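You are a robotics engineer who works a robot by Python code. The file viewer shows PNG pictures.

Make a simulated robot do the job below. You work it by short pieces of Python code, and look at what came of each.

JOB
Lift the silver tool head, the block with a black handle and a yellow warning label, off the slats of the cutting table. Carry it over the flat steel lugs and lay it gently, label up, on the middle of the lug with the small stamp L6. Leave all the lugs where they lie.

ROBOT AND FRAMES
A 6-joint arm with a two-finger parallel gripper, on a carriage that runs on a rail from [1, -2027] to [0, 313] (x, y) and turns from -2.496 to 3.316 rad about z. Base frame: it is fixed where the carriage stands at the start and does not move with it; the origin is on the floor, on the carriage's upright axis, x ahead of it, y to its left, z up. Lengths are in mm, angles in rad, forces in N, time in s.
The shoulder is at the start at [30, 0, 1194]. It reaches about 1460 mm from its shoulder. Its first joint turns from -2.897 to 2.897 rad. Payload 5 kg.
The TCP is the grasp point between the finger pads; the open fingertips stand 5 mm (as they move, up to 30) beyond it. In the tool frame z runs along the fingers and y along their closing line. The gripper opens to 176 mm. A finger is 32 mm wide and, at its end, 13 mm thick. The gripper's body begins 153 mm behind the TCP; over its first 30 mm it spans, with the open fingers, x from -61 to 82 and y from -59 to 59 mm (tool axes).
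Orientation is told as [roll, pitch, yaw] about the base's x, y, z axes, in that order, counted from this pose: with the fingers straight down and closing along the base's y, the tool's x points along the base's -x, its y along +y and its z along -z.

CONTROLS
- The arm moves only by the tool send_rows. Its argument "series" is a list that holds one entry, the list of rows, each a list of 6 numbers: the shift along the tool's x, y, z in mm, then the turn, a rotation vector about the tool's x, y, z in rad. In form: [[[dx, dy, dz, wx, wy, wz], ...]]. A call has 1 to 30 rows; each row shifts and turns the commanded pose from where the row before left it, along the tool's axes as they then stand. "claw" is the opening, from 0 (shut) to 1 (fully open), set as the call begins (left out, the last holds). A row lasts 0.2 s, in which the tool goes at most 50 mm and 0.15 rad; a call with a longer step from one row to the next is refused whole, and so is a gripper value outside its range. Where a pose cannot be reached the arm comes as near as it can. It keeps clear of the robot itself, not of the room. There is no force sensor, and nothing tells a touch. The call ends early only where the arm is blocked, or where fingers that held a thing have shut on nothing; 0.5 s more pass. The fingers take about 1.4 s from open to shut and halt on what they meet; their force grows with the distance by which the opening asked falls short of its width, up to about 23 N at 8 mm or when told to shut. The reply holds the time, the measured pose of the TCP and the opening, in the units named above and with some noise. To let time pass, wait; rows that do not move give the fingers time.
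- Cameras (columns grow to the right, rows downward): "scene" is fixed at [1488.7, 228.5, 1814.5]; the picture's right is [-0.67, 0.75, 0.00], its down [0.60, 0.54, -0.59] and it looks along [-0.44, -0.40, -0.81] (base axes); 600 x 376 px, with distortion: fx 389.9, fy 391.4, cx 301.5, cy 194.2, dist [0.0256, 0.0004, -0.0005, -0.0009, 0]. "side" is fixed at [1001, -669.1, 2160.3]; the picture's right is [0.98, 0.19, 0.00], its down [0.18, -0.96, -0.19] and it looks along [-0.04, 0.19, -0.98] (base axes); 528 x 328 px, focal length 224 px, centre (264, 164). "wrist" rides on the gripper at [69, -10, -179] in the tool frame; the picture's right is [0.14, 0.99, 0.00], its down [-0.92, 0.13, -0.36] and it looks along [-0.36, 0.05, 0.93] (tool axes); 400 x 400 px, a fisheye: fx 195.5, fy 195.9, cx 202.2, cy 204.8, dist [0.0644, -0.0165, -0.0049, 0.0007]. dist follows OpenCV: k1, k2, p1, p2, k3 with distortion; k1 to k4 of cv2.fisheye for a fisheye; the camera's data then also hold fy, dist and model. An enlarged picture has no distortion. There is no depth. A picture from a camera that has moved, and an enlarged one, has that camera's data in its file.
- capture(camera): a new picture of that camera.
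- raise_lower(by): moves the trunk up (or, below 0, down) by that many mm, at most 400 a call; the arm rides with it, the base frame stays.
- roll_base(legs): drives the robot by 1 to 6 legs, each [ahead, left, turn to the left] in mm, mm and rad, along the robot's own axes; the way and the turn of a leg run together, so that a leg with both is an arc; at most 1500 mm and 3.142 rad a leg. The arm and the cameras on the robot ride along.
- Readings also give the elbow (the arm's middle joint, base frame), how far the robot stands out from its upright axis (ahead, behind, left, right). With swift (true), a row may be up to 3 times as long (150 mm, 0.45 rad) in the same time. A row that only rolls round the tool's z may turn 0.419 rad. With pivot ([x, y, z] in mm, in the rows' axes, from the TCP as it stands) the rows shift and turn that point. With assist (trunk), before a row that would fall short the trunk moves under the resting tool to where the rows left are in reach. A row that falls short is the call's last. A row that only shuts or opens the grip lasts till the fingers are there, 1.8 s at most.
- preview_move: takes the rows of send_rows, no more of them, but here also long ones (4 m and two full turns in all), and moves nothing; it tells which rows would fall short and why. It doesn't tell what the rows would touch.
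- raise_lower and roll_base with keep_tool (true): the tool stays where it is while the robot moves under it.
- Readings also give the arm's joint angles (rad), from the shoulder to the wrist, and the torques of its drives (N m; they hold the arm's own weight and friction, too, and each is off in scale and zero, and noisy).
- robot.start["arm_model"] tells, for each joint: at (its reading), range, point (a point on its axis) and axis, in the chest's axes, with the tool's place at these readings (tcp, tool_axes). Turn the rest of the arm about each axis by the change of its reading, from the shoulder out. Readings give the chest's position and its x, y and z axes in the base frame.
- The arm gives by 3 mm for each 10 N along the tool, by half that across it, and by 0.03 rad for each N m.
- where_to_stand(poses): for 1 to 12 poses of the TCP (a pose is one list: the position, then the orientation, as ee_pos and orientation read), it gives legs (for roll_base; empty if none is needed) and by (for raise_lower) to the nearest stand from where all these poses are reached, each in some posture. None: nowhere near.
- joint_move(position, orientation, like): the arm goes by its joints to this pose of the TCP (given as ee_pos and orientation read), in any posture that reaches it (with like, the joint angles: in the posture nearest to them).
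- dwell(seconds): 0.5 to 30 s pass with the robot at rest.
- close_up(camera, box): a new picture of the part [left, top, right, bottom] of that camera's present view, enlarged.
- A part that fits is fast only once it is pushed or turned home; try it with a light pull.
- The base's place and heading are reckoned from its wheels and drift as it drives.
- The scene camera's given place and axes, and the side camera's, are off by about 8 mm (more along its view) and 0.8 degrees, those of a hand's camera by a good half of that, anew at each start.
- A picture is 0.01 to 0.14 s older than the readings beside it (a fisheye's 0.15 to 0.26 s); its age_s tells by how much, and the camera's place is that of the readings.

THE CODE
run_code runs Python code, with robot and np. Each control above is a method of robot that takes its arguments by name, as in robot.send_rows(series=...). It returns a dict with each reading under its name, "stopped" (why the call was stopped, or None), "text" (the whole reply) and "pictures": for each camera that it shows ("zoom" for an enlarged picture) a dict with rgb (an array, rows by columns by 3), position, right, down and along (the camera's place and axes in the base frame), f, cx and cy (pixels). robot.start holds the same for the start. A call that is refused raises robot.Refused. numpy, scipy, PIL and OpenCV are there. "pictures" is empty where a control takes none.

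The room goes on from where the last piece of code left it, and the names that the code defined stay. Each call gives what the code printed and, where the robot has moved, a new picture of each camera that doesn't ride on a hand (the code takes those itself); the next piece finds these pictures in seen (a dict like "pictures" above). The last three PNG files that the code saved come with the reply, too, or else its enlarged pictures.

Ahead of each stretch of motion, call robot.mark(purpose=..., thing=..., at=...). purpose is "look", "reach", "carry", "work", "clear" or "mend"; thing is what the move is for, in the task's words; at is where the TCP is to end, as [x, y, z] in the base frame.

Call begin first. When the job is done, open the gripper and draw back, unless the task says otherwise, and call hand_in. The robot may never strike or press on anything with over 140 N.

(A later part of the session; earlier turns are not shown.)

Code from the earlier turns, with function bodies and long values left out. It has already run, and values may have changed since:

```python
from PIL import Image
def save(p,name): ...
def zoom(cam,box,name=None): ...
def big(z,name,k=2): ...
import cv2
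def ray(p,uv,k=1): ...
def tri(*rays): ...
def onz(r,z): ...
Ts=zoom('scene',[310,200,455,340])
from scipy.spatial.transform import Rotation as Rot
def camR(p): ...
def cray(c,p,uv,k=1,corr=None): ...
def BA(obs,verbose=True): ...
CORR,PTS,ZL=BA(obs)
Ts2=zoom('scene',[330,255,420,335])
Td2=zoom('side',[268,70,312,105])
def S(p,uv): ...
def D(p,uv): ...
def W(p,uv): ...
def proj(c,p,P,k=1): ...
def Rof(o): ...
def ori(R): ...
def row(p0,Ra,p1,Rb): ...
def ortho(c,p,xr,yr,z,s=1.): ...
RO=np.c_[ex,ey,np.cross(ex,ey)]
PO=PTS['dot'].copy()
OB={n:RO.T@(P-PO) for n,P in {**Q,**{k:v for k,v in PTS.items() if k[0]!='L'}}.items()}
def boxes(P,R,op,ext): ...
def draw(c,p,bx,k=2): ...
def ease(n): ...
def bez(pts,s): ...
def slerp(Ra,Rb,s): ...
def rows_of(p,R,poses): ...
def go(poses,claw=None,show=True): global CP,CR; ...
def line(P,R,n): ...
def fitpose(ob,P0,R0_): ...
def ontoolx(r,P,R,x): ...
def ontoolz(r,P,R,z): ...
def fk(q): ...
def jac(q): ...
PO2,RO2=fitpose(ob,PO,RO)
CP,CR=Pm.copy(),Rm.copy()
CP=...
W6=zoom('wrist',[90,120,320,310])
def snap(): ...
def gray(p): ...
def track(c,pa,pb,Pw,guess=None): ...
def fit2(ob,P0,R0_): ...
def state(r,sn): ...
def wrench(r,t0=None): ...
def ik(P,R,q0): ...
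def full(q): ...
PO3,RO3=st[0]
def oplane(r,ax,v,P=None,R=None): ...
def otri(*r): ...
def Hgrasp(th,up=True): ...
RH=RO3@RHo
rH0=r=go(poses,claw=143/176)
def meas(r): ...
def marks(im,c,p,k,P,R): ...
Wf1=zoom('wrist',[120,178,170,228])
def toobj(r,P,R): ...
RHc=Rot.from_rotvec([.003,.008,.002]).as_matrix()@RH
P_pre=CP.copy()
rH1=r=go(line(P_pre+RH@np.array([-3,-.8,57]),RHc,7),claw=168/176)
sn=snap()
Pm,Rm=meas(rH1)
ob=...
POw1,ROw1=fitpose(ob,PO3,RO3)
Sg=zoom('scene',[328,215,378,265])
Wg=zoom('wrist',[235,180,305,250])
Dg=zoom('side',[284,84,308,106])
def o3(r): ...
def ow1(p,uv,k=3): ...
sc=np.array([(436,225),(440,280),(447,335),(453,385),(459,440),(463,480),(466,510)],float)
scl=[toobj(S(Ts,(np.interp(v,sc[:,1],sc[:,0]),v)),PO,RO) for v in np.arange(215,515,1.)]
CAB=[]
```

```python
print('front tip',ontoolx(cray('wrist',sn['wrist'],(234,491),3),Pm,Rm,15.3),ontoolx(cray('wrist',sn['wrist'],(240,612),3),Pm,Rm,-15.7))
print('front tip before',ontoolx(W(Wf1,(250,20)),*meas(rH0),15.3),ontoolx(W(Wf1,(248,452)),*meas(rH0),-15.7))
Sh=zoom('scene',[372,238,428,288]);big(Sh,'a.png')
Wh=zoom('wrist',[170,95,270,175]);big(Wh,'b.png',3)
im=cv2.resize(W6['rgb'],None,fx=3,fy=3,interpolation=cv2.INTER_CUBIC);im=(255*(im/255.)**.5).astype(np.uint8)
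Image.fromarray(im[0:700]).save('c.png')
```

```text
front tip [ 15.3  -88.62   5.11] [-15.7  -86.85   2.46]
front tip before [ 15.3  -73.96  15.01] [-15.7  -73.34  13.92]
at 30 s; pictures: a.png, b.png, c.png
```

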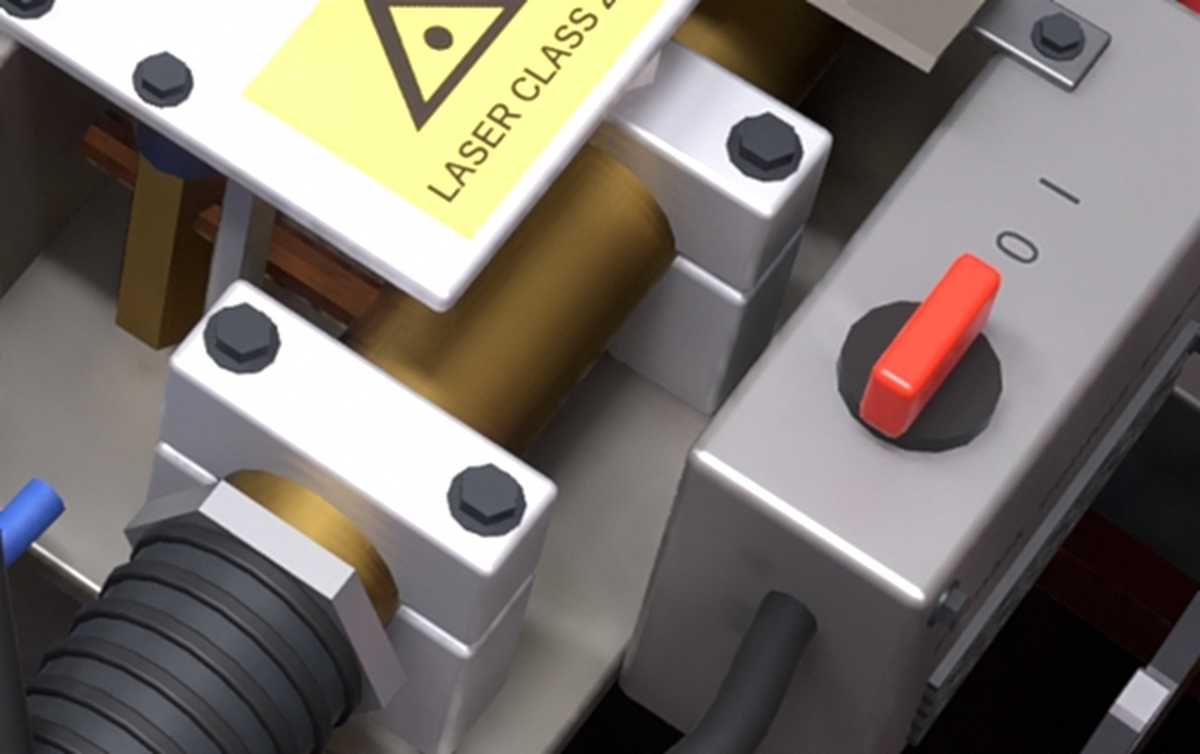

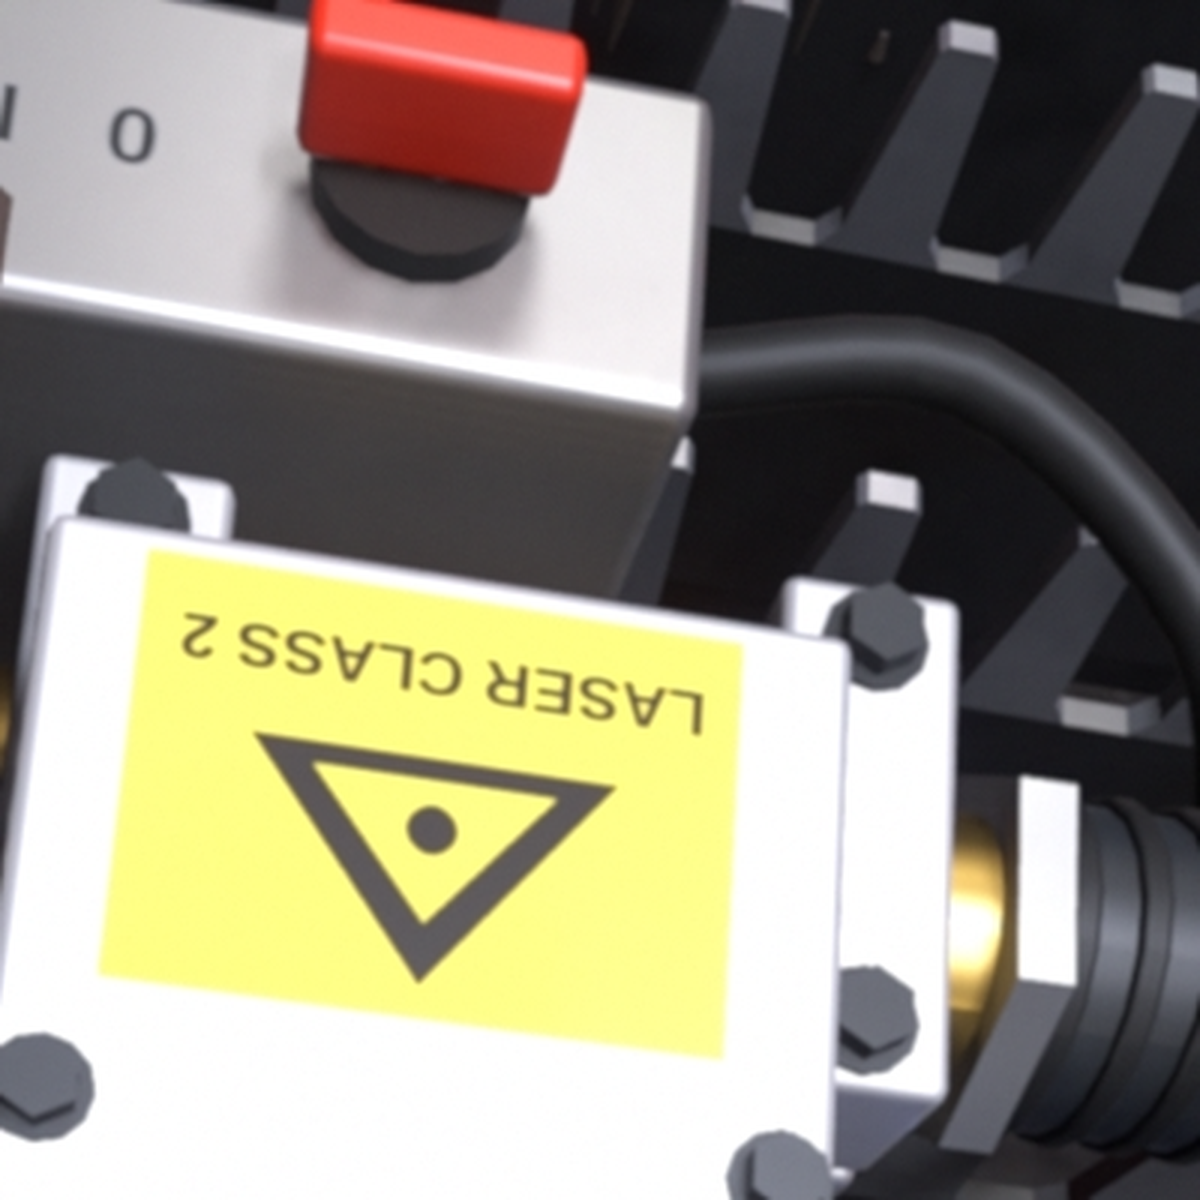

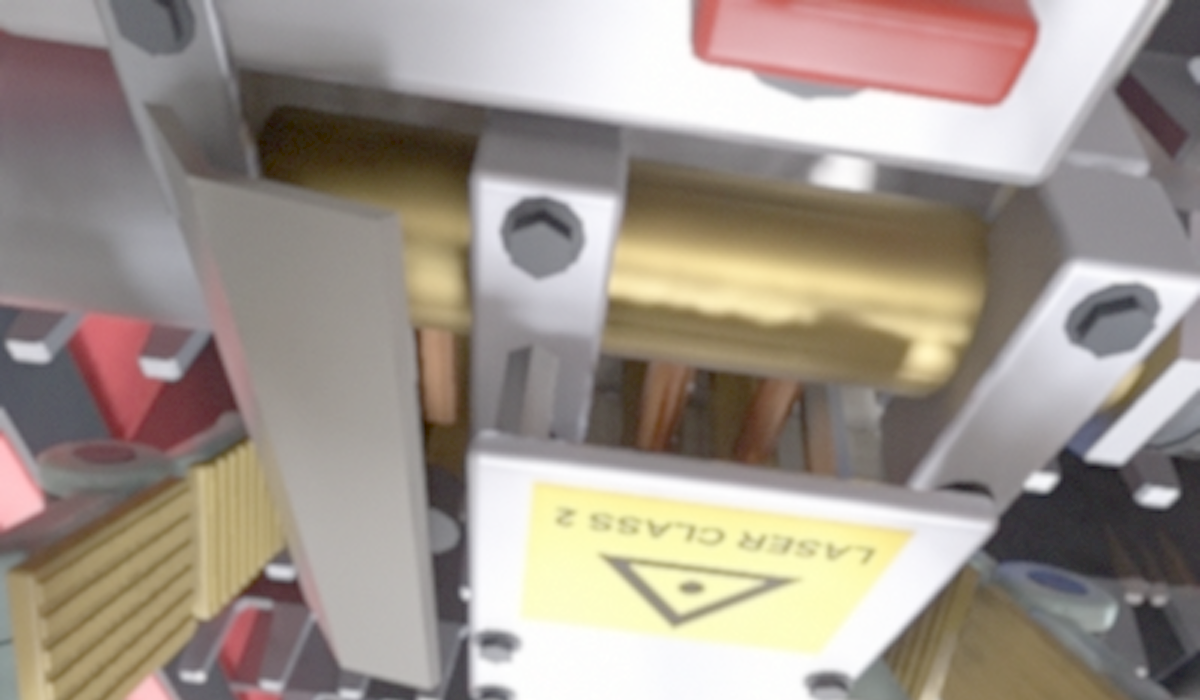

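```python
def t2(s_,w_):
    P,e=tri(o3(S(Sh,s_)),ow1(Wh,w_));return P,round(e[0],2)
for n,s_,w_ in (('dot',(438,38),(432,830)),('label b+',(471,238),(742,646)),('plate b+ top',(441,298),(846,648)),('box b- top',(698,453),(683,408)),('box b+ top',(921,600),(700,105)),('clamp f+',(555,487),(790,578)),('clamp b+',(488,572),(955,606)),('switch back top',(895,382),(574,55)),('switch back low-',(862,417),(550,192))):
    print(n,t2(s_,w_))
print('plate corner bottom',tri(o3(S(Sh,(443,313))),(np.array([41.3,28.3,0]),np.array([0,0,1.]))))
ob=[('wrist',W6,3,n,uv) for n,uv in {'A':(494,699),'B':(496,646),'D':(830,688),'dot':(691,587),'cf+':(541,245),'cb+':(1108,330),'sw':(158,28)}.items()]
P6,R6=fitpose(ob,PO2,RO2)
for uv in ((700,454),(700,476)): print('plate edge',oplane(cray('wrist',W6,uv,3),1,28.5,P6,R6))
for uv in ((750,172),(750,372)):
    o,d=toobj(cray('wrist',W6,uv,3),P6,R6);n=np.cross(d,[1,0,0]);n/=np.linalg.norm(n);print('tube',n,n@(o-[0,24.5,-55.5]))
o,d=o3(S(Sh,(600,360)));n=np.cross(d,[1,0,0]);n/=np.linalg.norm(n);print('tube',n,n@(o-[0,24.5,-55.5]))
def sdbox(P,lo,hi):
    c=(np.array(lo)+hi)/2;h=(np.array(hi)-lo)/2;q=np.abs(P-c)-h
    return np.linalg.norm(np.maximum(q,0),axis=1)+np.minimum(q.max(1),0)
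PRIM={'plate':lambda P:sdbox(P,(-39.5,-66,-5),(41.5,28.5,0)),'tube':lambda P:np.hypot(P[:,1]-24.5,P[:,2]+55.5)-19,
'clampB':lambda P:np.minimum(sdbox(P,(43,-8,-100),(65,56,-29)),sdbox(P,(48,42,-29),(60,54,-25))),'clampF':lambda P:sdbox(P,(-43,-8,-100),(-21,56,-26)),
'box':lambda P:sdbox(P,(-98,70,-100),(30,114,-21)),'switch':lambda P:np.minimum(sdbox(P,(-20,87,-21),(11,97,0)),sdbox(P,(-19,78,-21),(9,106,-17))),'post':lambda P:sdbox(P,(28,-20,-100),(38,-8,-5))}
def finger(op,s):
    dy=op/2+16-45;dz=np.sqrt(82**2-dy**2);ext=dz-82+27
    prof=[(op/2,ext-u,16) for u in np.arange(0,93,2.)]+[(op/2+t,ext,16) for t in (4,8)]
    prof+=[(op/2+12+13*u/41,ext-u,16+2*u/43) for u in np.arange(0,42,2.)]+[(op/2+26,ext-u,18) for u in np.arange(43,97,2.)]
    prof+=[(op/2+16+10*np.cos(a),ext-u+10*np.sin(a),18) for u in (43,95) for a in np.arange(0,6.28,.4)]
    prof+=[(op/2+25-dy*f,ext-95-dz*f,17) for f in np.arange(0,1,.04)]
    return np.array([(x*w,s*y,z) for y,z,w in prof for x in np.linspace(-1,1,9)]),ext
def Pgrasp(a,tau,xe,ins,op,gap,cam=1):
    # lower pad passes 'gap' under the plate's lower edge; the tip is 'ins' past the edge on the centre line
    a,tau=np.radians([a,tau]);z=-np.array([np.cos(a),np.sin(a),0]);y=np.array([0,0,1.])*cam
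    R=Rot.from_rotvec([tau,0,0]).as_matrix()@np.c_[np.cross(y,z),y,z]
    ext=finger(op,1)[1]
    return np.array([xe,28.5,-5])+R[:,2]*(ins-ext)+R[:,1]*cam*(op/2-gap),R
def clear(P,R,op):
    F=np.vstack([finger(op,s)[0] for s in(1,-1)])@R.T+P
    return {k:round(float(f(F).min()),1) for k,f in PRIM.items()}
for a,xe in ((72,17),(68,16),(65,16)):
  for tau,ins,op,gap in ((8,34,9.5,0),(10,34,11,0),(14,34,22,3),(17,34,24,3),(17,20,24,3),(17,5,24,3),(17,-15,24,3)):
    P,R=Pgrasp(a,tau,xe,ins,op,gap);print(a,xe,tau,ins,op,clear(P,R,op))
  for cam in (1,-1):
    for ins in (34,-40):
      P,R=Pgrasp(a,10 if ins>0 else 17,xe,ins,11,0,cam)
      print('   ik',cam,ins,*ik(PO3+RO3@P-[0,300,1194],RO3@R,[0,1.2,0,.8,-1.2,1.8,0.2 if cam>0 else 3]))
```

```text
dot (array([-0.17,  0.21, -1.2 ]), np.float64(0.02))
label b+ (array([29.37, 25.53, -0.9 ]), np.float64(0.23))
plate b+ top (array([40.9 , 27.87, -2.17]), np.float64(0.13))
box b- top (array([ 27.5 ,  70.94, -23.23]), np.float64(0.35))
box b+ top (array([ 27.62, 112.48, -22.75]), np.float64(0.1))
clamp f+ (array([ 43.56,  55.51, -29.68]), np.float64(0.15))
clamp b+ (array([ 63.82,  55.48, -29.43]), np.float64(0.01))
switch back top (array([ 8.34, 92.43, -1.15]), np.float64(0.47))
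switch back low- (array([  9.01,  89.28, -15.73]), np.float64(0.02))
plate corner bottom (array([41.21, 28.53, -5.81]), [np.float64(0.24398043157047478), np.float64(0.24398043157050428)])
pose [970.77  71.62 955.03] [ 3.57 -0.77  0.08] res [0.4 0.1 0.5 0.7 0.4 0.5 0.3]
plate edge [-4.33 28.5  -7.34]
plate edge [-4.29 28.5  -2.95]
tube [ 0.   -0.86  0.51] -19.24501332274887
tube [ 0.   -0.73  0.68] 16.49473084858594
tube [ 0.   -0.98  0.19] -18.550527266800497
72 17 8 34 9.5 {'plate': -0.8, 'tube': 7.3, 'clampB': 1.2, 'clampF': 13.4, 'box': -3.9, 'switch': 5.1, 'post': 5.9}
72 17 10 34 11 {'plate': -0.6, 'tube': 7.7, 'clampB': 1.9, 'clampF': 13.0, 'box': -2.6, 'switch': 4.2, 'post': 5.9}
72 17 14 34 22 {'plate': 3.0, 'tube': 5.5, 'clampB': 0.9, 'clampF': 12.3, 'box': -2.8, 'switch': 3.6, 'post': 6.4}
72 17 17 34 24 {'plate': 3.0, 'tube': 5.4, 'clampB': 2.0, 'clampF': 12.3, 'box': -1.2, 'switch': 2.9, 'post': 6.5}
72 17 17 20 24 {'plate': 3.0, 'tube': 9.7, 'clampB': 2.0, 'clampF': 16.8, 'box': -1.2, 'switch': 2.9, 'post': 14.6}
72 17 17 5 24 {'plate': 3.0, 'tube': 14.3, 'clampB': 6.0, 'clampF': 22.3, 'box': -1.2, 'switch': 2.9, 'post': 27.2}
72 17 17 -15 24 {'plate': 9.8, 'tube': 23.6, 'clampB': 10.2, 'clampF': 30.0, 'box': 4.5, 'switch': 4.5, 'post': 45.4}
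   ik 1 34 [-0.09  1.4   0.    0.76 -1.14  1.76 -2.53] 7.107237751761021e-16
   ik 1 -40 [-0.14  1.4   0.    0.62 -1.04  1.8  -2.66] 5.302675823311958e-16
   ik -1 34 [-0.09  1.4   0.    0.76 -1.14  1.76  0.61] 1.7368394058409386e-16
   ik -1 -40 [-0.14  1.4   0.    0.61 -1.04  1.8   0.48] 3.287094351999525e-16
68 16 8 34 9.5 {'plate': -0.8, 'tube': 6.9, 'clampB': 0.8, 'clampF': 10.9, 'box': -3.8, 'switch': 6.9, 'post': 8.9}
68 16 10 34 11 {'plate': -0.7, 'tube': 7.1, 'clampB': 1.6, 'clampF': 10.6, 'box': -2.5, 'switch': 6.0, 'post': 9.0}
68 16 14 34 22 {'plate': 3.0, 'tube': 5.1, 'clampB': 0.3, 'clampF': 9.4, 'box': -2.7, 'switch': 5.3, 'post': 9.5}
68 16 17 34 24 {'plate': 3.0, 'tube': 5.1, 'clampB': 1.4, 'clampF': 9.4, 'box': -1.2, 'switch': 4.5, 'post': 9.7}
68 16 17 20 24 {'plate': 3.0, 'tube': 9.4, 'clampB': 1.4, 'clampF': 15.0, 'box': -1.2, 'switch': 4.5, 'post': 14.7}
68 16 17 5 24 {'plate': 3.0, 'tube': 14.0, 'clampB': 5.0, 'clampF': 21.5, 'box': -0.9, 'switch': 4.6, 'post': 26.4}
68 16 17 -15 24 {'plate': 8.5, 'tube': 22.6, 'clampB': 9.0, 'clampF': 30.5, 'box': 4.7, 'switch': 6.8, 'post': 44.0}
   ik 1 34 [-0.08  1.46  0.    0.63 -1.13  1.85 -2.6 ] 5.853974191201823e-16
   ik 1 -40 [-0.13  1.52  0.    0.33 -1.06  1.94 -2.81] 3.410605131648481e-16
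   ik -1 34 [-0.08  1.46  0.    0.63 -1.13  1.85  0.54] 3.410605131648481e-16
   ik -1 -40 [-0.13  1.52  0.    0.33 -1.06  1.94  0.33] 1.13991208272515e-16
65 16 8 34 9.5 {'plate': -0.8, 'tube': 6.5, 'clampB': 0.4, 'clampF': 10.0, 'box': -3.8, 'switch': 8.8, 'post': 10.4}
65 16 10 34 11 {'plate': -0.7, 'tube': 6.7, 'clampB': 1.0, 'clampF': 9.5, 'box': -2.5, 'switch': 7.9, 'post': 10.5}
65 16 14 34 22 {'plate': 3.0, 'tube': 4.8, 'clampB': -0.1, 'clampF': 8.2, 'box': -2.7, 'switch': 7.2, 'post': 11.0}
65 16 17 34 24 {'plate': 3.0, 'tube': 4.9, 'clampB': 0.7, 'clampF': 8.1, 'box': -1.1, 'switch': 6.5, 'post': 11.3}
65 16 17 20 24 {'plate': 3.0, 'tube': 9.1, 'clampB': 0.7, 'clampF': 14.4, 'box': -1.1, 'switch': 6.5, 'post': 14.8}
65 16 17 5 24 {'plate': 3.0, 'tube': 13.7, 'clampB': 3.3, 'clampF': 21.7, 'box': -1.1, 'switch': 6.7, 'post': 25.8}
65 16 17 -15 24 {'plate': 7.5, 'tube': 22.0, 'clampB': 7.8, 'clampF': 31.5, 'box': 4.5, 'switch': 8.7, 'post': 43.0}
   ik 1 34 [-0.08  1.51  0.    0.48 -1.13  1.92 -2.68] 7.18184587276278e-16
   ik 1 -40 [-0.12  1.44  0.    0.53 -0.98  1.93 -2.68] 0.016998823135146723
   ik -1 34 [-0.08  1.51  0.    0.48 -1.13  1.92  0.46] 6.464112912093555e-16
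   ik -1 -40 [-0.12  1.59  0.    0.17 -1.09  2.02  0.25] 0.01321984642410382
at 30 s; pictures: none, as the robot has not moved
```

```python
PRIM['plate']=lambda P:sdbox(P,(-39.5,-66,-6),(41.5,28.5,-1))
PRIM['box']=lambda P:sdbox(P,(-98,70,-100),(29,114,-22))
PRIM['switch']=lambda P:np.minimum(sdbox(P,(-20,88,-22),(10,97,-.5)),np.maximum(np.hypot(P[:,0]+5,P[:,1]-92)-14,P[:,2]+17))
def Pg(a,tau,xe,ins,op,gap,cam):
    P,R=Pgrasp(a,tau,xe,ins,op,gap,cam);return P-[0,0,1],R
for a,xe in ((70,18),(69,17)):
  for tau,ins,op,gap in ((12,34,12,0),(14,34,14,0),(20,34,26,3),(22,34,26,3),(22,20,26,3),(22,5,26,3),(22,-15,26,3),(24,34,28,3)):
    print(a,xe,tau,ins,op,clear(*Pg(a,tau,xe,ins,op,gap,1),op))
def chain(poses,q,cy):
    out=[]
    for P,R in poses:
        q,e=ik(P-[0,cy,1194],R,q);out.append(np.r_[q,e])
    return np.array(out)
for cam in (1,-1):
    Pb=CP-110*CR[:,2]+[0,280,0]
    Po,Ro=Pg(69,22,17,-15,26,3,cam);P1=PO3+RO3@Po+[0,0,25];R1=RO3@Ro
    print('cam',cam,'turn',Rot.from_matrix(CR.T@R1).magnitude(),Pb,P1)
    c=chain([(Pb+(P1-Pb)*s,slerp(CR,R1,s)) for s in np.linspace(0,1,21)],rH1['joint angles'],280);print(c[::5])
    Po,Ro=Pg(69,13,17,34,13,0,cam);P2=PO3+RO3@Po;R2=RO3@Ro
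    Rp=Rot.from_euler('z',90,degrees=True).as_matrix();P3=np.array([1303,-811,ZL+106.3])+Rp@(Po-[5,-10,0]);R3=Rp@Ro
    c=chain([(bez([P2,P2+[0,0,130],P3+[0,0,70]],s),slerp(R2,R3,s)) for s in np.linspace(0,1,21)][:1]+[(bez([P2,P2+[0,0,130],P3+[0,880,70]],s),slerp(R2,R3,s)) for s in np.linspace(0,1,20)],c[-1,:7],280);print(c[::4])
```

```text
70 18 12 34 12 {'plate': -1.0, 'tube': 6.8, 'clampB': 0.8, 'clampF': 12.6, 'box': -1.3, 'switch': 8.4, 'post': 6.2}
70 18 14 34 14 {'plate': -0.5, 'tube': 7.2, 'clampB': 1.4, 'clampF': 12.5, 'box': -0.2, 'switch': 8.3, 'post': 6.2}
70 18 20 34 26 {'plate': 3.0, 'tube': 4.1, 'clampB': 1.0, 'clampF': 12.3, 'box': 0.3, 'switch': 7.5, 'post': 7.0}
70 18 22 34 26 {'plate': 2.3, 'tube': 3.9, 'clampB': 1.5, 'clampF': 12.3, 'box': 1.4, 'switch': 7.4, 'post': 7.2}
70 18 22 20 26 {'plate': 3.0, 'tube': 8.2, 'clampB': 1.9, 'clampF': 17.2, 'box': 1.4, 'switch': 7.4, 'post': 12.6}
70 18 22 5 26 {'plate': 3.0, 'tube': 12.8, 'clampB': 5.6, 'clampF': 23.2, 'box': 2.3, 'switch': 7.4, 'post': 24.8}
70 18 22 -15 26 {'plate': 9.1, 'tube': 23.6, 'clampB': 10.2, 'clampF': 32.0, 'box': 8.9, 'switch': 8.3, 'post': 42.9}
70 18 24 34 28 {'plate': 2.6, 'tube': 3.6, 'clampB': 2.0, 'clampF': 12.3, 'box': 2.5, 'switch': 7.3, 'post': 7.5}
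69 17 12 34 12 {'plate': -1.1, 'tube': 6.6, 'clampB': 1.1, 'clampF': 11.2, 'box': -1.3, 'switch': 8.3, 'post': 7.7}
69 17 14 34 14 {'plate': -0.5, 'tube': 7.0, 'clampB': 1.7, 'clampF': 11.1, 'box': -0.2, 'switch': 8.2, 'post': 7.8}
69 17 20 34 26 {'plate': 3.0, 'tube': 4.0, 'clampB': 1.3, 'clampF': 10.9, 'box': 0.2, 'switch': 7.4, 'post': 8.6}
69 17 22 34 26 {'plate': 2.3, 'tube': 3.8, 'clampB': 2.0, 'clampF': 10.9, 'box': 1.4, 'switch': 7.3, 'post': 8.7}
69 17 22 20 26 {'plate': 3.0, 'tube': 8.1, 'clampB': 2.0, 'clampF': 15.9, 'box': 1.4, 'switch': 7.3, 'post': 12.8}
69 17 22 5 26 {'plate': 3.0, 'tube': 12.7, 'clampB': 5.9, 'clampF': 22.2, 'box': 2.3, 'switch': 7.3, 'post': 24.5}
69 17 22 -15 26 {'plate': 8.8, 'tube': 23.4, 'clampB': 10.3, 'clampF': 31.5, 'box': 8.7, 'switch': 8.2, 'post': 42.6}
69 17 24 34 28 {'plate': 2.6, 'tube': 3.6, 'clampB': 2.5, 'clampF': 10.9, 'box': 2.5, 'switch': 7.2, 'post': 9.0}
cam 1 turn 2.4513344160350576 [ 966.96  230.79 1022.11] [1006.02  129.68 1004.5 ]
[[ 0.26  0.98  0.    1.21  0.67  1.25  0.99  0.  ]
 [ 0.16  0.81  0.    1.46  0.36  0.72  1.58  0.  ]
 [ 0.    0.82  0.    1.48 -0.48  0.68  2.76  0.  ]
 [-0.11  1.01  0.    1.22 -0.83  1.18  3.4   0.  ]
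 [-0.12  1.38  0.    0.57 -0.97  1.84  3.54  0.  ]]
[[-0.1   1.43  0.    0.66 -1.08  1.82  3.68  0.  ]
 [-0.13  1.24  0.    1.05 -1.2   1.57  3.8   0.  ]
 [-0.13  1.1   0.    1.34 -1.46  1.32  3.9   0.  ]
 [-0.09  1.03  0.    1.48 -1.79  1.11  4.    0.  ]
 [-0.01  1.02  0.    1.49 -2.2   0.91  4.13  0.  ]
 [ 0.09  1.1   0.    1.31 -2.68  0.68  4.32  0.  ]]
cam -1 turn 1.9989132355951036 [ 966.96  230.79 1022.11] [1006.02  129.68 1004.5 ]
[[ 0.26  0.98  0.    1.21  0.67  1.25  0.99  0.  ]
 [ 0.17  1.15  0.    0.74  0.25  1.66  1.05  0.  ]
 [ 0.06  1.56  0.   -0.19 -0.17  2.31  0.8   0.01]
 [-0.04  1.46  0.    0.17 -0.61  2.09  0.49  0.02]
 [-0.12  1.38  0.    0.57 -0.97  1.84  0.4   0.  ]]
[[-0.1   1.43  0.    0.66 -1.08  1.82  0.54  0.  ]
 [-0.13  1.24  0.    1.05 -1.2   1.57  0.66  0.  ]
 [-0.13  1.1   0.    1.34 -1.46  1.32  0.76  0.  ]
 [-0.09  1.03  0.    1.48 -1.79  1.11  0.86  0.  ]
 [-0.01  1.02  0.    1.49 -2.2   0.91  0.99  0.  ]
 [ 0.09  1.1   0.    1.31 -2.68  0.67  1.18  0.  ]]
at 30 s; pictures: none, as the robot has not moved
```

```python
Po,Ro=Pg(69,23,17,-20,28,3,-1);P1=PO3+RO3@Po+[0,0,12];R1=RO3@Ro
Pe,_=Pg(69,23,17,34,28,3,-1)
robot.mark(purpose='mend',thing='silver tool head',at=[float(v) for v in PO3+RO3@Pe])
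r=go(line(CP-105*CR[:,2]+[0,25,0],CR,6))
base0=np.array(r['robot x, y, heading'])
if r['stopped'] is None:
    r=robot.roll_base(legs=[[0,280,0]]);print(r['text'])
rB=r
```

```text
None cmd [ 966.9   -21.15 1018.15] [-0.008, 0.658, -1.565] got [967.0, -20.9, 1017.8] [0.002, 0.656, -1.56] open 167.5 
 q [0.236, 0.967, 0.0, 1.243, 0.688, 1.21, 0.983] tq [-0.06, -77.98, 4.35, -15.34, 1.42, 0.41, -0.28]
time_s: 33.6
ee_pos: [966.0, 252.9, 1017.6]
orientation: [0.002, 0.656, -1.561]
opening: 167.5
joint angles: [0.236, 0.967, 0.0, 1.243, 0.688, 1.21, 0.983]
joint torques: [-0.87, -77.09, 4.29, -16.33, 1.39, 0.41, -0.3]
elbow: [578.1, 144.0, 1527.5]
trunk travel left (down, up): [-161.0, 189.0]
robot x, y, heading: [0.4, 276.3, 0.0]
stands out: [1083.0, 247.0, 351.0, 2533.0]
chest position: [1.1, 276.3, 1192.9]
chest axes: [[1.0, -0.0013, 0.0], [0.0013, 1.0, 0.0], [0.0, 0.0, 1.0]]
at 34 s; pictures: scene, side
```

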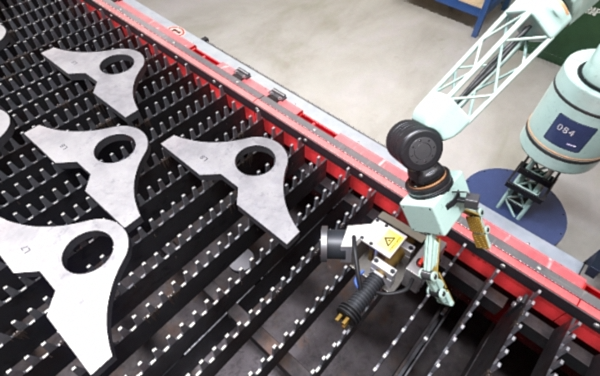

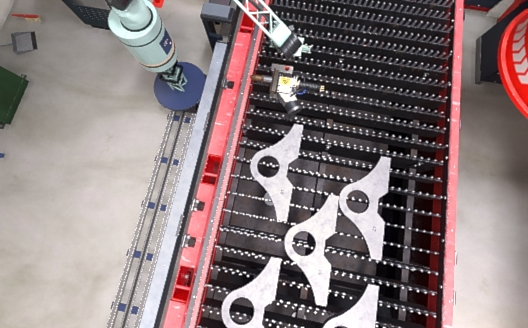

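```python
CH=np.array(rB['chest position']);CP=np.array(rB['ee_pos']);CR=full(rB['joint angles'])[1];CR=Rot.from_matrix(CR).as_matrix()
print(ori(CR))
qa=np.array(rB['joint angles']);qb,e=ik(P1-CH,R1,[-.12,1.38,0,.57,-.97,1.84,.4]);print(qb,e,P1)
def ease2(n,k=.25):
    t=(np.arange(n)+.5)/n;v=np.sin(np.pi/2*np.minimum(1,np.minimum(t,1-t)/k));return np.cumsum(v)/v.sum()
poses=[]
for s in ease2(22):
    R=Rot.from_matrix(full(qa+(qb-qa)*s)[1]).as_matrix()
    poses.append((bez([CP,np.array([985,205,1035.]),P1],s),R))
poses[-1]=(P1,R1)
A=np.array(rows_of(CP,CR,poses));print(np.linalg.norm(A[:,:3],axis=1).max(),np.linalg.norm(A[:,3:],axis=1).max())
print(chain(poses,qa,CH[1])[::3])
for i,(P,R) in enumerate(poses):
    op=max(28,168-126*max(0,.2*(i+1)-.35));print(round(op),min(clear(RO3.T@(P-PO3),RO3.T@R,op).values()),end=' | ')
print(robot.preview_move(series=[A.tolist()])['text'])
```

```text
[ 0.    0.66 -1.56]
[-0.12  1.39  0.    0.55 -0.95  1.84  0.4 ] 6.514887964812334e-16 [1007.85  133.1   995.11]
8.47265819785204 0.12445981118983476
[[ 0.24  0.97  0.    1.23  0.67  1.22  0.98  0.  ]
 [ 0.2   1.02  0.    1.05  0.49  1.37  0.96  0.  ]
 [ 0.13  1.12  0.    0.78  0.23  1.61  0.87  0.  ]
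 [ 0.06  1.23  0.    0.53 -0.04  1.82  0.72  0.  ]
 [-0.01  1.33  0.    0.35 -0.32  1.95  0.53  0.  ]
 [-0.07  1.37  0.    0.38 -0.61  1.92  0.4   0.  ]
 [-0.11  1.38  0.    0.5  -0.85  1.86  0.38  0.  ]
 [-0.12  1.4   0.    0.54 -0.95  1.84  0.39  0.  ]]
168 81.4 | 162 77.1 | 136 70.3 | 111 61.7 | 86 51.8 | 61 43.6 | 36 44.5 | 28 43.9 | 28 40.1 | 28 37.7 | 28 35.4 | 28 32.1 | 28 27.3 | 28 23.3 | 28 17.6 | 28 11.6 | 28 9.0 | 28 9.0 | 28 8.7 | 28 8.9 | 28 9.3 | 28 9.5 | every row is in reach
at 34 s; pictures: scene, side
```

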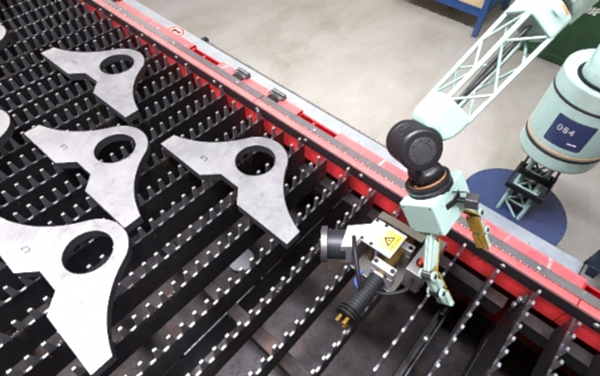

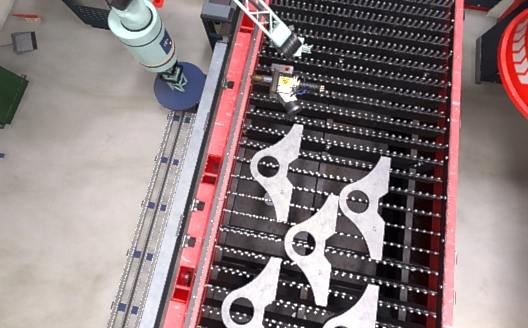

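```python
P1=P1+[0,0,7]
poses=[(bez([CP,np.array([985,205,1040.]),P1],s),Rot.from_matrix(full(qa+(qb-qa)*s)[1]).as_matrix()) for s in ease2(21)]
poses[-1]=(P1,R1)
rP0=r=go(poses,claw=28/176)
Pm,Rm=meas(r);print(Pm-CP,1000*Rot.from_matrix(Rm@CR.T).as_rotvec(),1000*Rot.from_matrix(full(r['joint angles'])[1]@CR.T).as_rotvec())
BOX={'scene':[345,220,440,300],'side':[265,55,310,95],'wrist':[110,110,310,310]}
sn=snap();bx=boxes(Pm,Rm,r['opening'],25)
for c,nm,k in (('scene','a.png',2),('side','b.png',2),('wrist','c.png',3)):
    Image.fromarray(marks(draw(c,sn[c],bx[::2],k),c,sn[c],k,PO3,RO3)).save(nm)
```

```text
None cmd [1007.85  133.1  1002.11] [-1.125, 0.162, -0.321] got [1008.4, 134.2, 1004.0] [-1.125, 0.156, -0.326] open 27.7 
 q [-0.124, 1.395, 0.0, 0.527, -0.955, 1.854, 0.386] tq [-1.12, -87.63, 4.88, -17.4, -2.62, 0.62, -0.36]
[0.55 1.1  1.89] [-1.43 -5.6  -5.  ] [-1.82 -2.83 -4.  ]
at 38 s; pictures: scene, side, a.png, b.png, c.png
```

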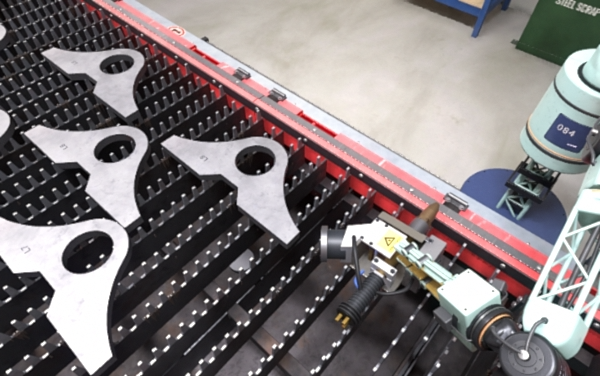

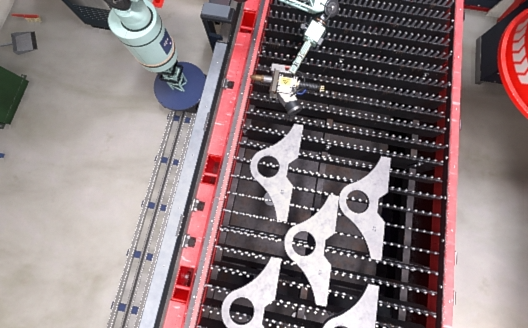

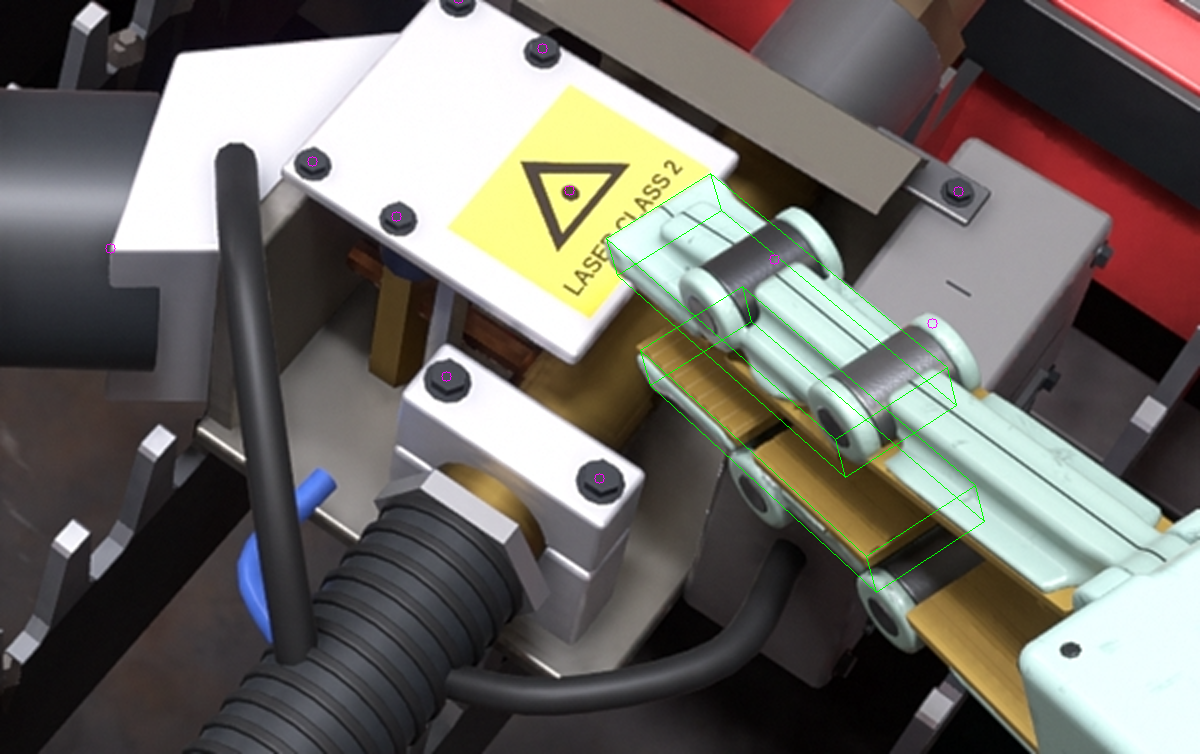

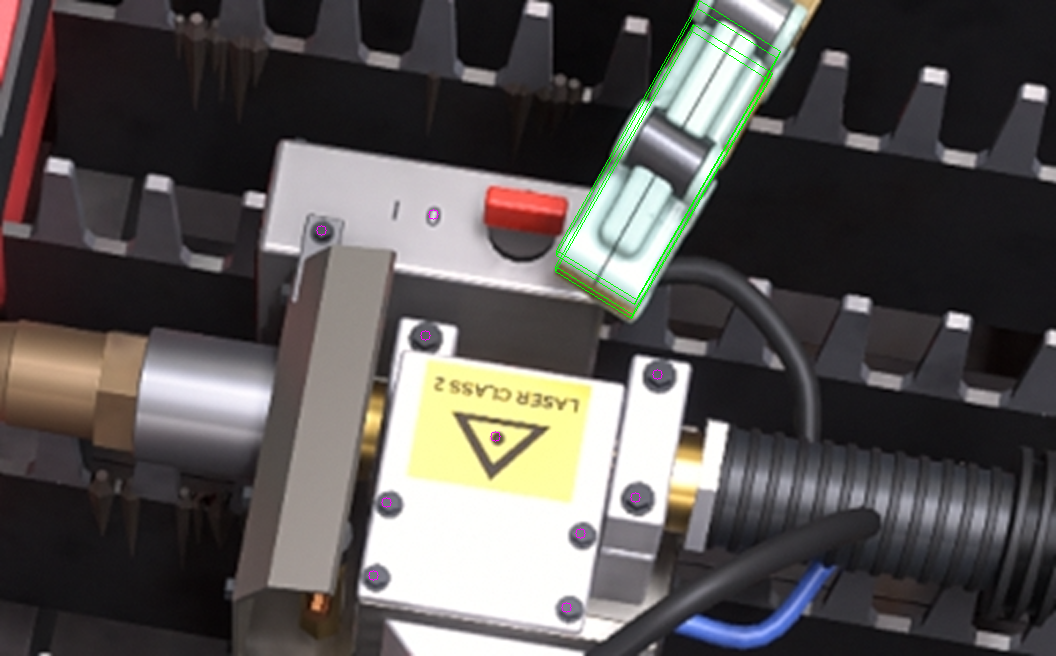

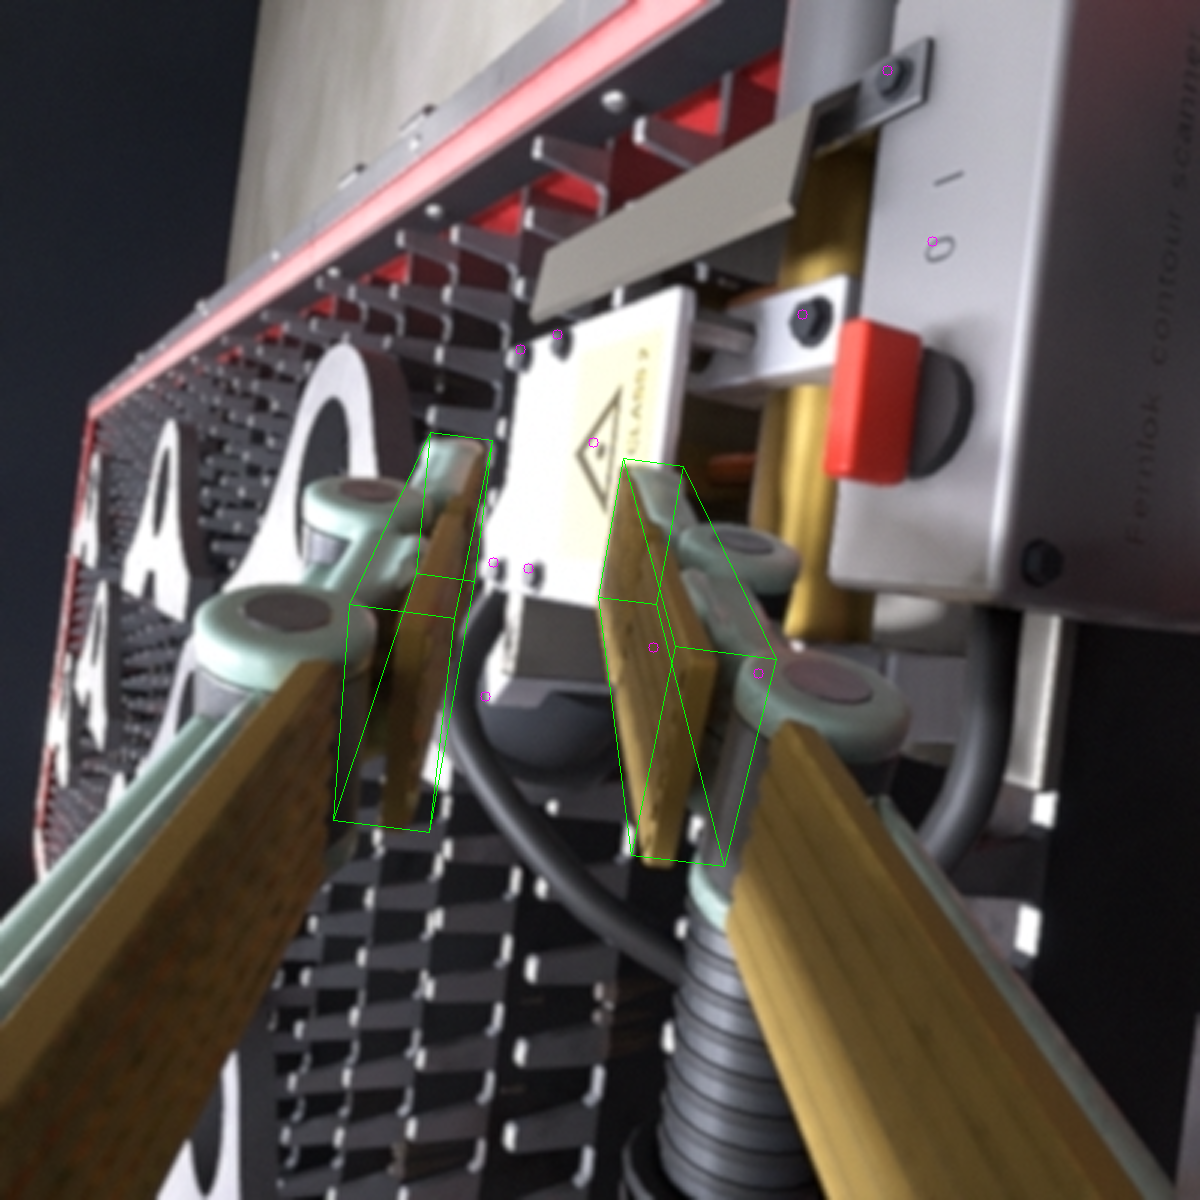

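```python
OB['dot']=np.array([0,0,-.7])
ob=[('wrist',sn['wrist'],3,n,uv) for n,uv in {'A':(519,357),'B':(557,344),'C':(495,570),'D':(530,576),'dot':(602,450),'cf+':(804,321),'0':(940,249),'sw':(888,74),'top f+':(680,286),'shield b+':(791,205)}.items()]
POw2,ROw2=fitpose(ob,PO3,RO3)
print('tcp in obj wrist',ROw2.T@(Pm-POw2),'fixed',RO3.T@(Pm-PO3))
def ow2(uv): return toobj(cray('wrist',sn['wrist'],uv,3),POw2,ROw2)
for n,rs in {'low tip -x':(o3(S(sn['scene'],(640,345))),ow2((599,597)),o3(D(sn['side'],(631,320)))),
 'low tip +x':(ow2((624,462)),o3(D(sn['side'],(558,273)))),
 'low mid top -x':(o3(S(sn['scene'],(877,560))),ow2((655,862))),
 'low dist base -x':(o3(S(sn['scene'],(738,441))),ow2((617,680))),
 'up tip -x':(o3(S(sn['scene'],(620,275))),ow2((470,580)))}.items():
    P,e=tri(*rs);print(n,P,np.array(e),'tool',Rm.T@(PO3+RO3@P-Pm))
for n,uv in (('kn1 low',(738,541)),('kn2 low',(826,681)),('kn1 up',(365,490)),('kn2 up',(287,611))): print(n,ontoolx(cray('wrist',sn['wrist'],uv,3),Pm,Rm,18))
for n,uv in (('kn1 low',(755,493)),('kn2 low',(885,614)),('kn1 up',(703,315)),('kn2 up',(834,428))): print(n,ontoolx(S(sn['scene'],uv),Pm,Rm,-18))
for n,uv in (('kn1 +x',(630,128)),('kn1 -x',(711,180))):
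    o,d=D(sn['side'],uv);o=Rm.T@(o-Pm);d=Rm.T@d;print(n,o+d*(-30-o[1])/d[1])
```

```text
pose [976.99  72.05 957.42] [3.38 0.52 1.11] res [0.3 0.6 0.4 0.3 0.9 0.4 0.7 0.3 0.9 0.2]
tcp in obj wrist [32.19 64.19 43.16] fixed [33.95 65.96 41.52]
low tip -x [39.05 42.82 18.03] [1.04 0.94 1.21] tool [-15.65  12.66  26.62]
low tip +x [10.33 52.84 21.94] [1.23 1.23] tool [15.02 12.76 26.93]
low mid top -x [ 71.46 123.87  51.34] [0.91 0.91] tool [-14.32  13.78 -66.8 ]
low dist base -x [53.46 79.1  32.59] [1.64 1.64] tool [-15.    13.49 -15.04]
up tip -x [38.94 34.36 45.33] [1.67 1.67] tool [-14.71 -15.78  23.93]
kn1 low [ 18.    28.72 -25.95]
kn2 low [ 18.    30.44 -73.51]
kn1 up [ 18.   -31.86 -25.52]
kn2 up [ 18.   -32.59 -73.23]
kn1 low [-18.    27.7  -21.01]
kn2 low [-18.    28.34 -70.5 ]
kn1 up [-18.   -35.16 -20.33]
kn2 up [-18.   -35.71 -69.58]
kn1 +x [ 14.64 -30.   -19.56]
kn1 -x [-17.88 -30.   -19.22]
at 38 s; pictures: none, as the robot has not moved
```

```python
TQ0=np.array(rP0['joint torques'])
OFF=Pm+Rm@[-.3,-1.6,.5]-CP;DR=Rot.from_rotvec([.0016,.004,.0045]).as_matrix();print(OFF)
def PW(tau,ins,op,gap,a=69,xe=17):
    P,R=Pg(a,tau,xe,ins,op,gap,-1);return PO3+RO3@P-OFF,DR@RO3@R
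Pa_,Ra_=PW(24,-17,28,2);Pb_,Rb_=PW(24,1,28,2)
poses=[(bez([CP,Pa_,Pa_,Pb_],s),slerp(CR,Rb_,min(1,s*1.5))) for s in ease(8)]
for P,R in poses: print(clear(RO3.T@(P+OFF-PO3),RO3.T@DR.T@R,28))
rP1=r=go(poses);print('wrench',wrench(r),'err',np.array(r['ee_pos'])-CP)
BOX['wrist']=[170,130,290,250]
sn=snap()
for c,nm,k in (('scene','a.png',2),('side','b.png',2),('wrist','c.png',3)):
    Image.fromarray(marks(draw(c,sn[c],[],k),c,sn[c],k,PO3,RO3)).save(nm)
```

```text
[ 0.65 -0.14  3.06]
{'plate': 19.5, 'tube': 45.5, 'clampB': 30.9, 'clampF': 46.9, 'box': 30.4, 'switch': 15.0, 'post': 54.6}
{'plate': 16.0, 'tube': 39.6, 'clampB': 25.2, 'clampF': 42.3, 'box': 24.7, 'switch': 10.9, 'post': 51.4}
{'plate': 11.8, 'tube': 32.9, 'clampB': 19.0, 'clampF': 37.5, 'box': 18.4, 'switch': 8.7, 'post': 48.2}
{'plate': 8.6, 'tube': 27.2, 'clampB': 14.3, 'clampF': 33.7, 'box': 13.6, 'switch': 8.4, 'post': 44.5}
{'plate': 5.1, 'tube': 22.6, 'clampB': 11.5, 'clampF': 30.7, 'box': 10.5, 'switch': 7.8, 'post': 39.4}
{'plate': 2.0, 'tube': 18.8, 'clampB': 9.6, 'clampF': 27.8, 'box': 8.3, 'switch': 7.6, 'post': 34.3}
{'plate': 2.0, 'tube': 16.2, 'clampB': 8.4, 'clampF': 25.4, 'box': 6.8, 'switch': 7.3, 'post': 29.9}
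{'plate': 2.0, 'tube': 15.2, 'clampB': 7.9, 'clampF': 24.5, 'box': 5.9, 'switch': 7.3, 'post': 28.2}
None cmd [999.85 114.9  972.28] [-1.108, 0.172, -0.314] got [1000.5, 117.2, 972.4] [-1.113, 0.165, -0.319] open 27.7 
 q [-0.106, 1.386, 0.0, 0.609, -0.939, 1.791, 0.429] tq [-0.51, -87.18, 3.77, -16.93, -2.61, 0.92, -0.15]
wrench [ 2.32  0.49  0.24  0.14  0.32 -0.24] err [0.65 2.3  0.12]
at 40 s; pictures: scene, side, a.png, b.png, c.png
```

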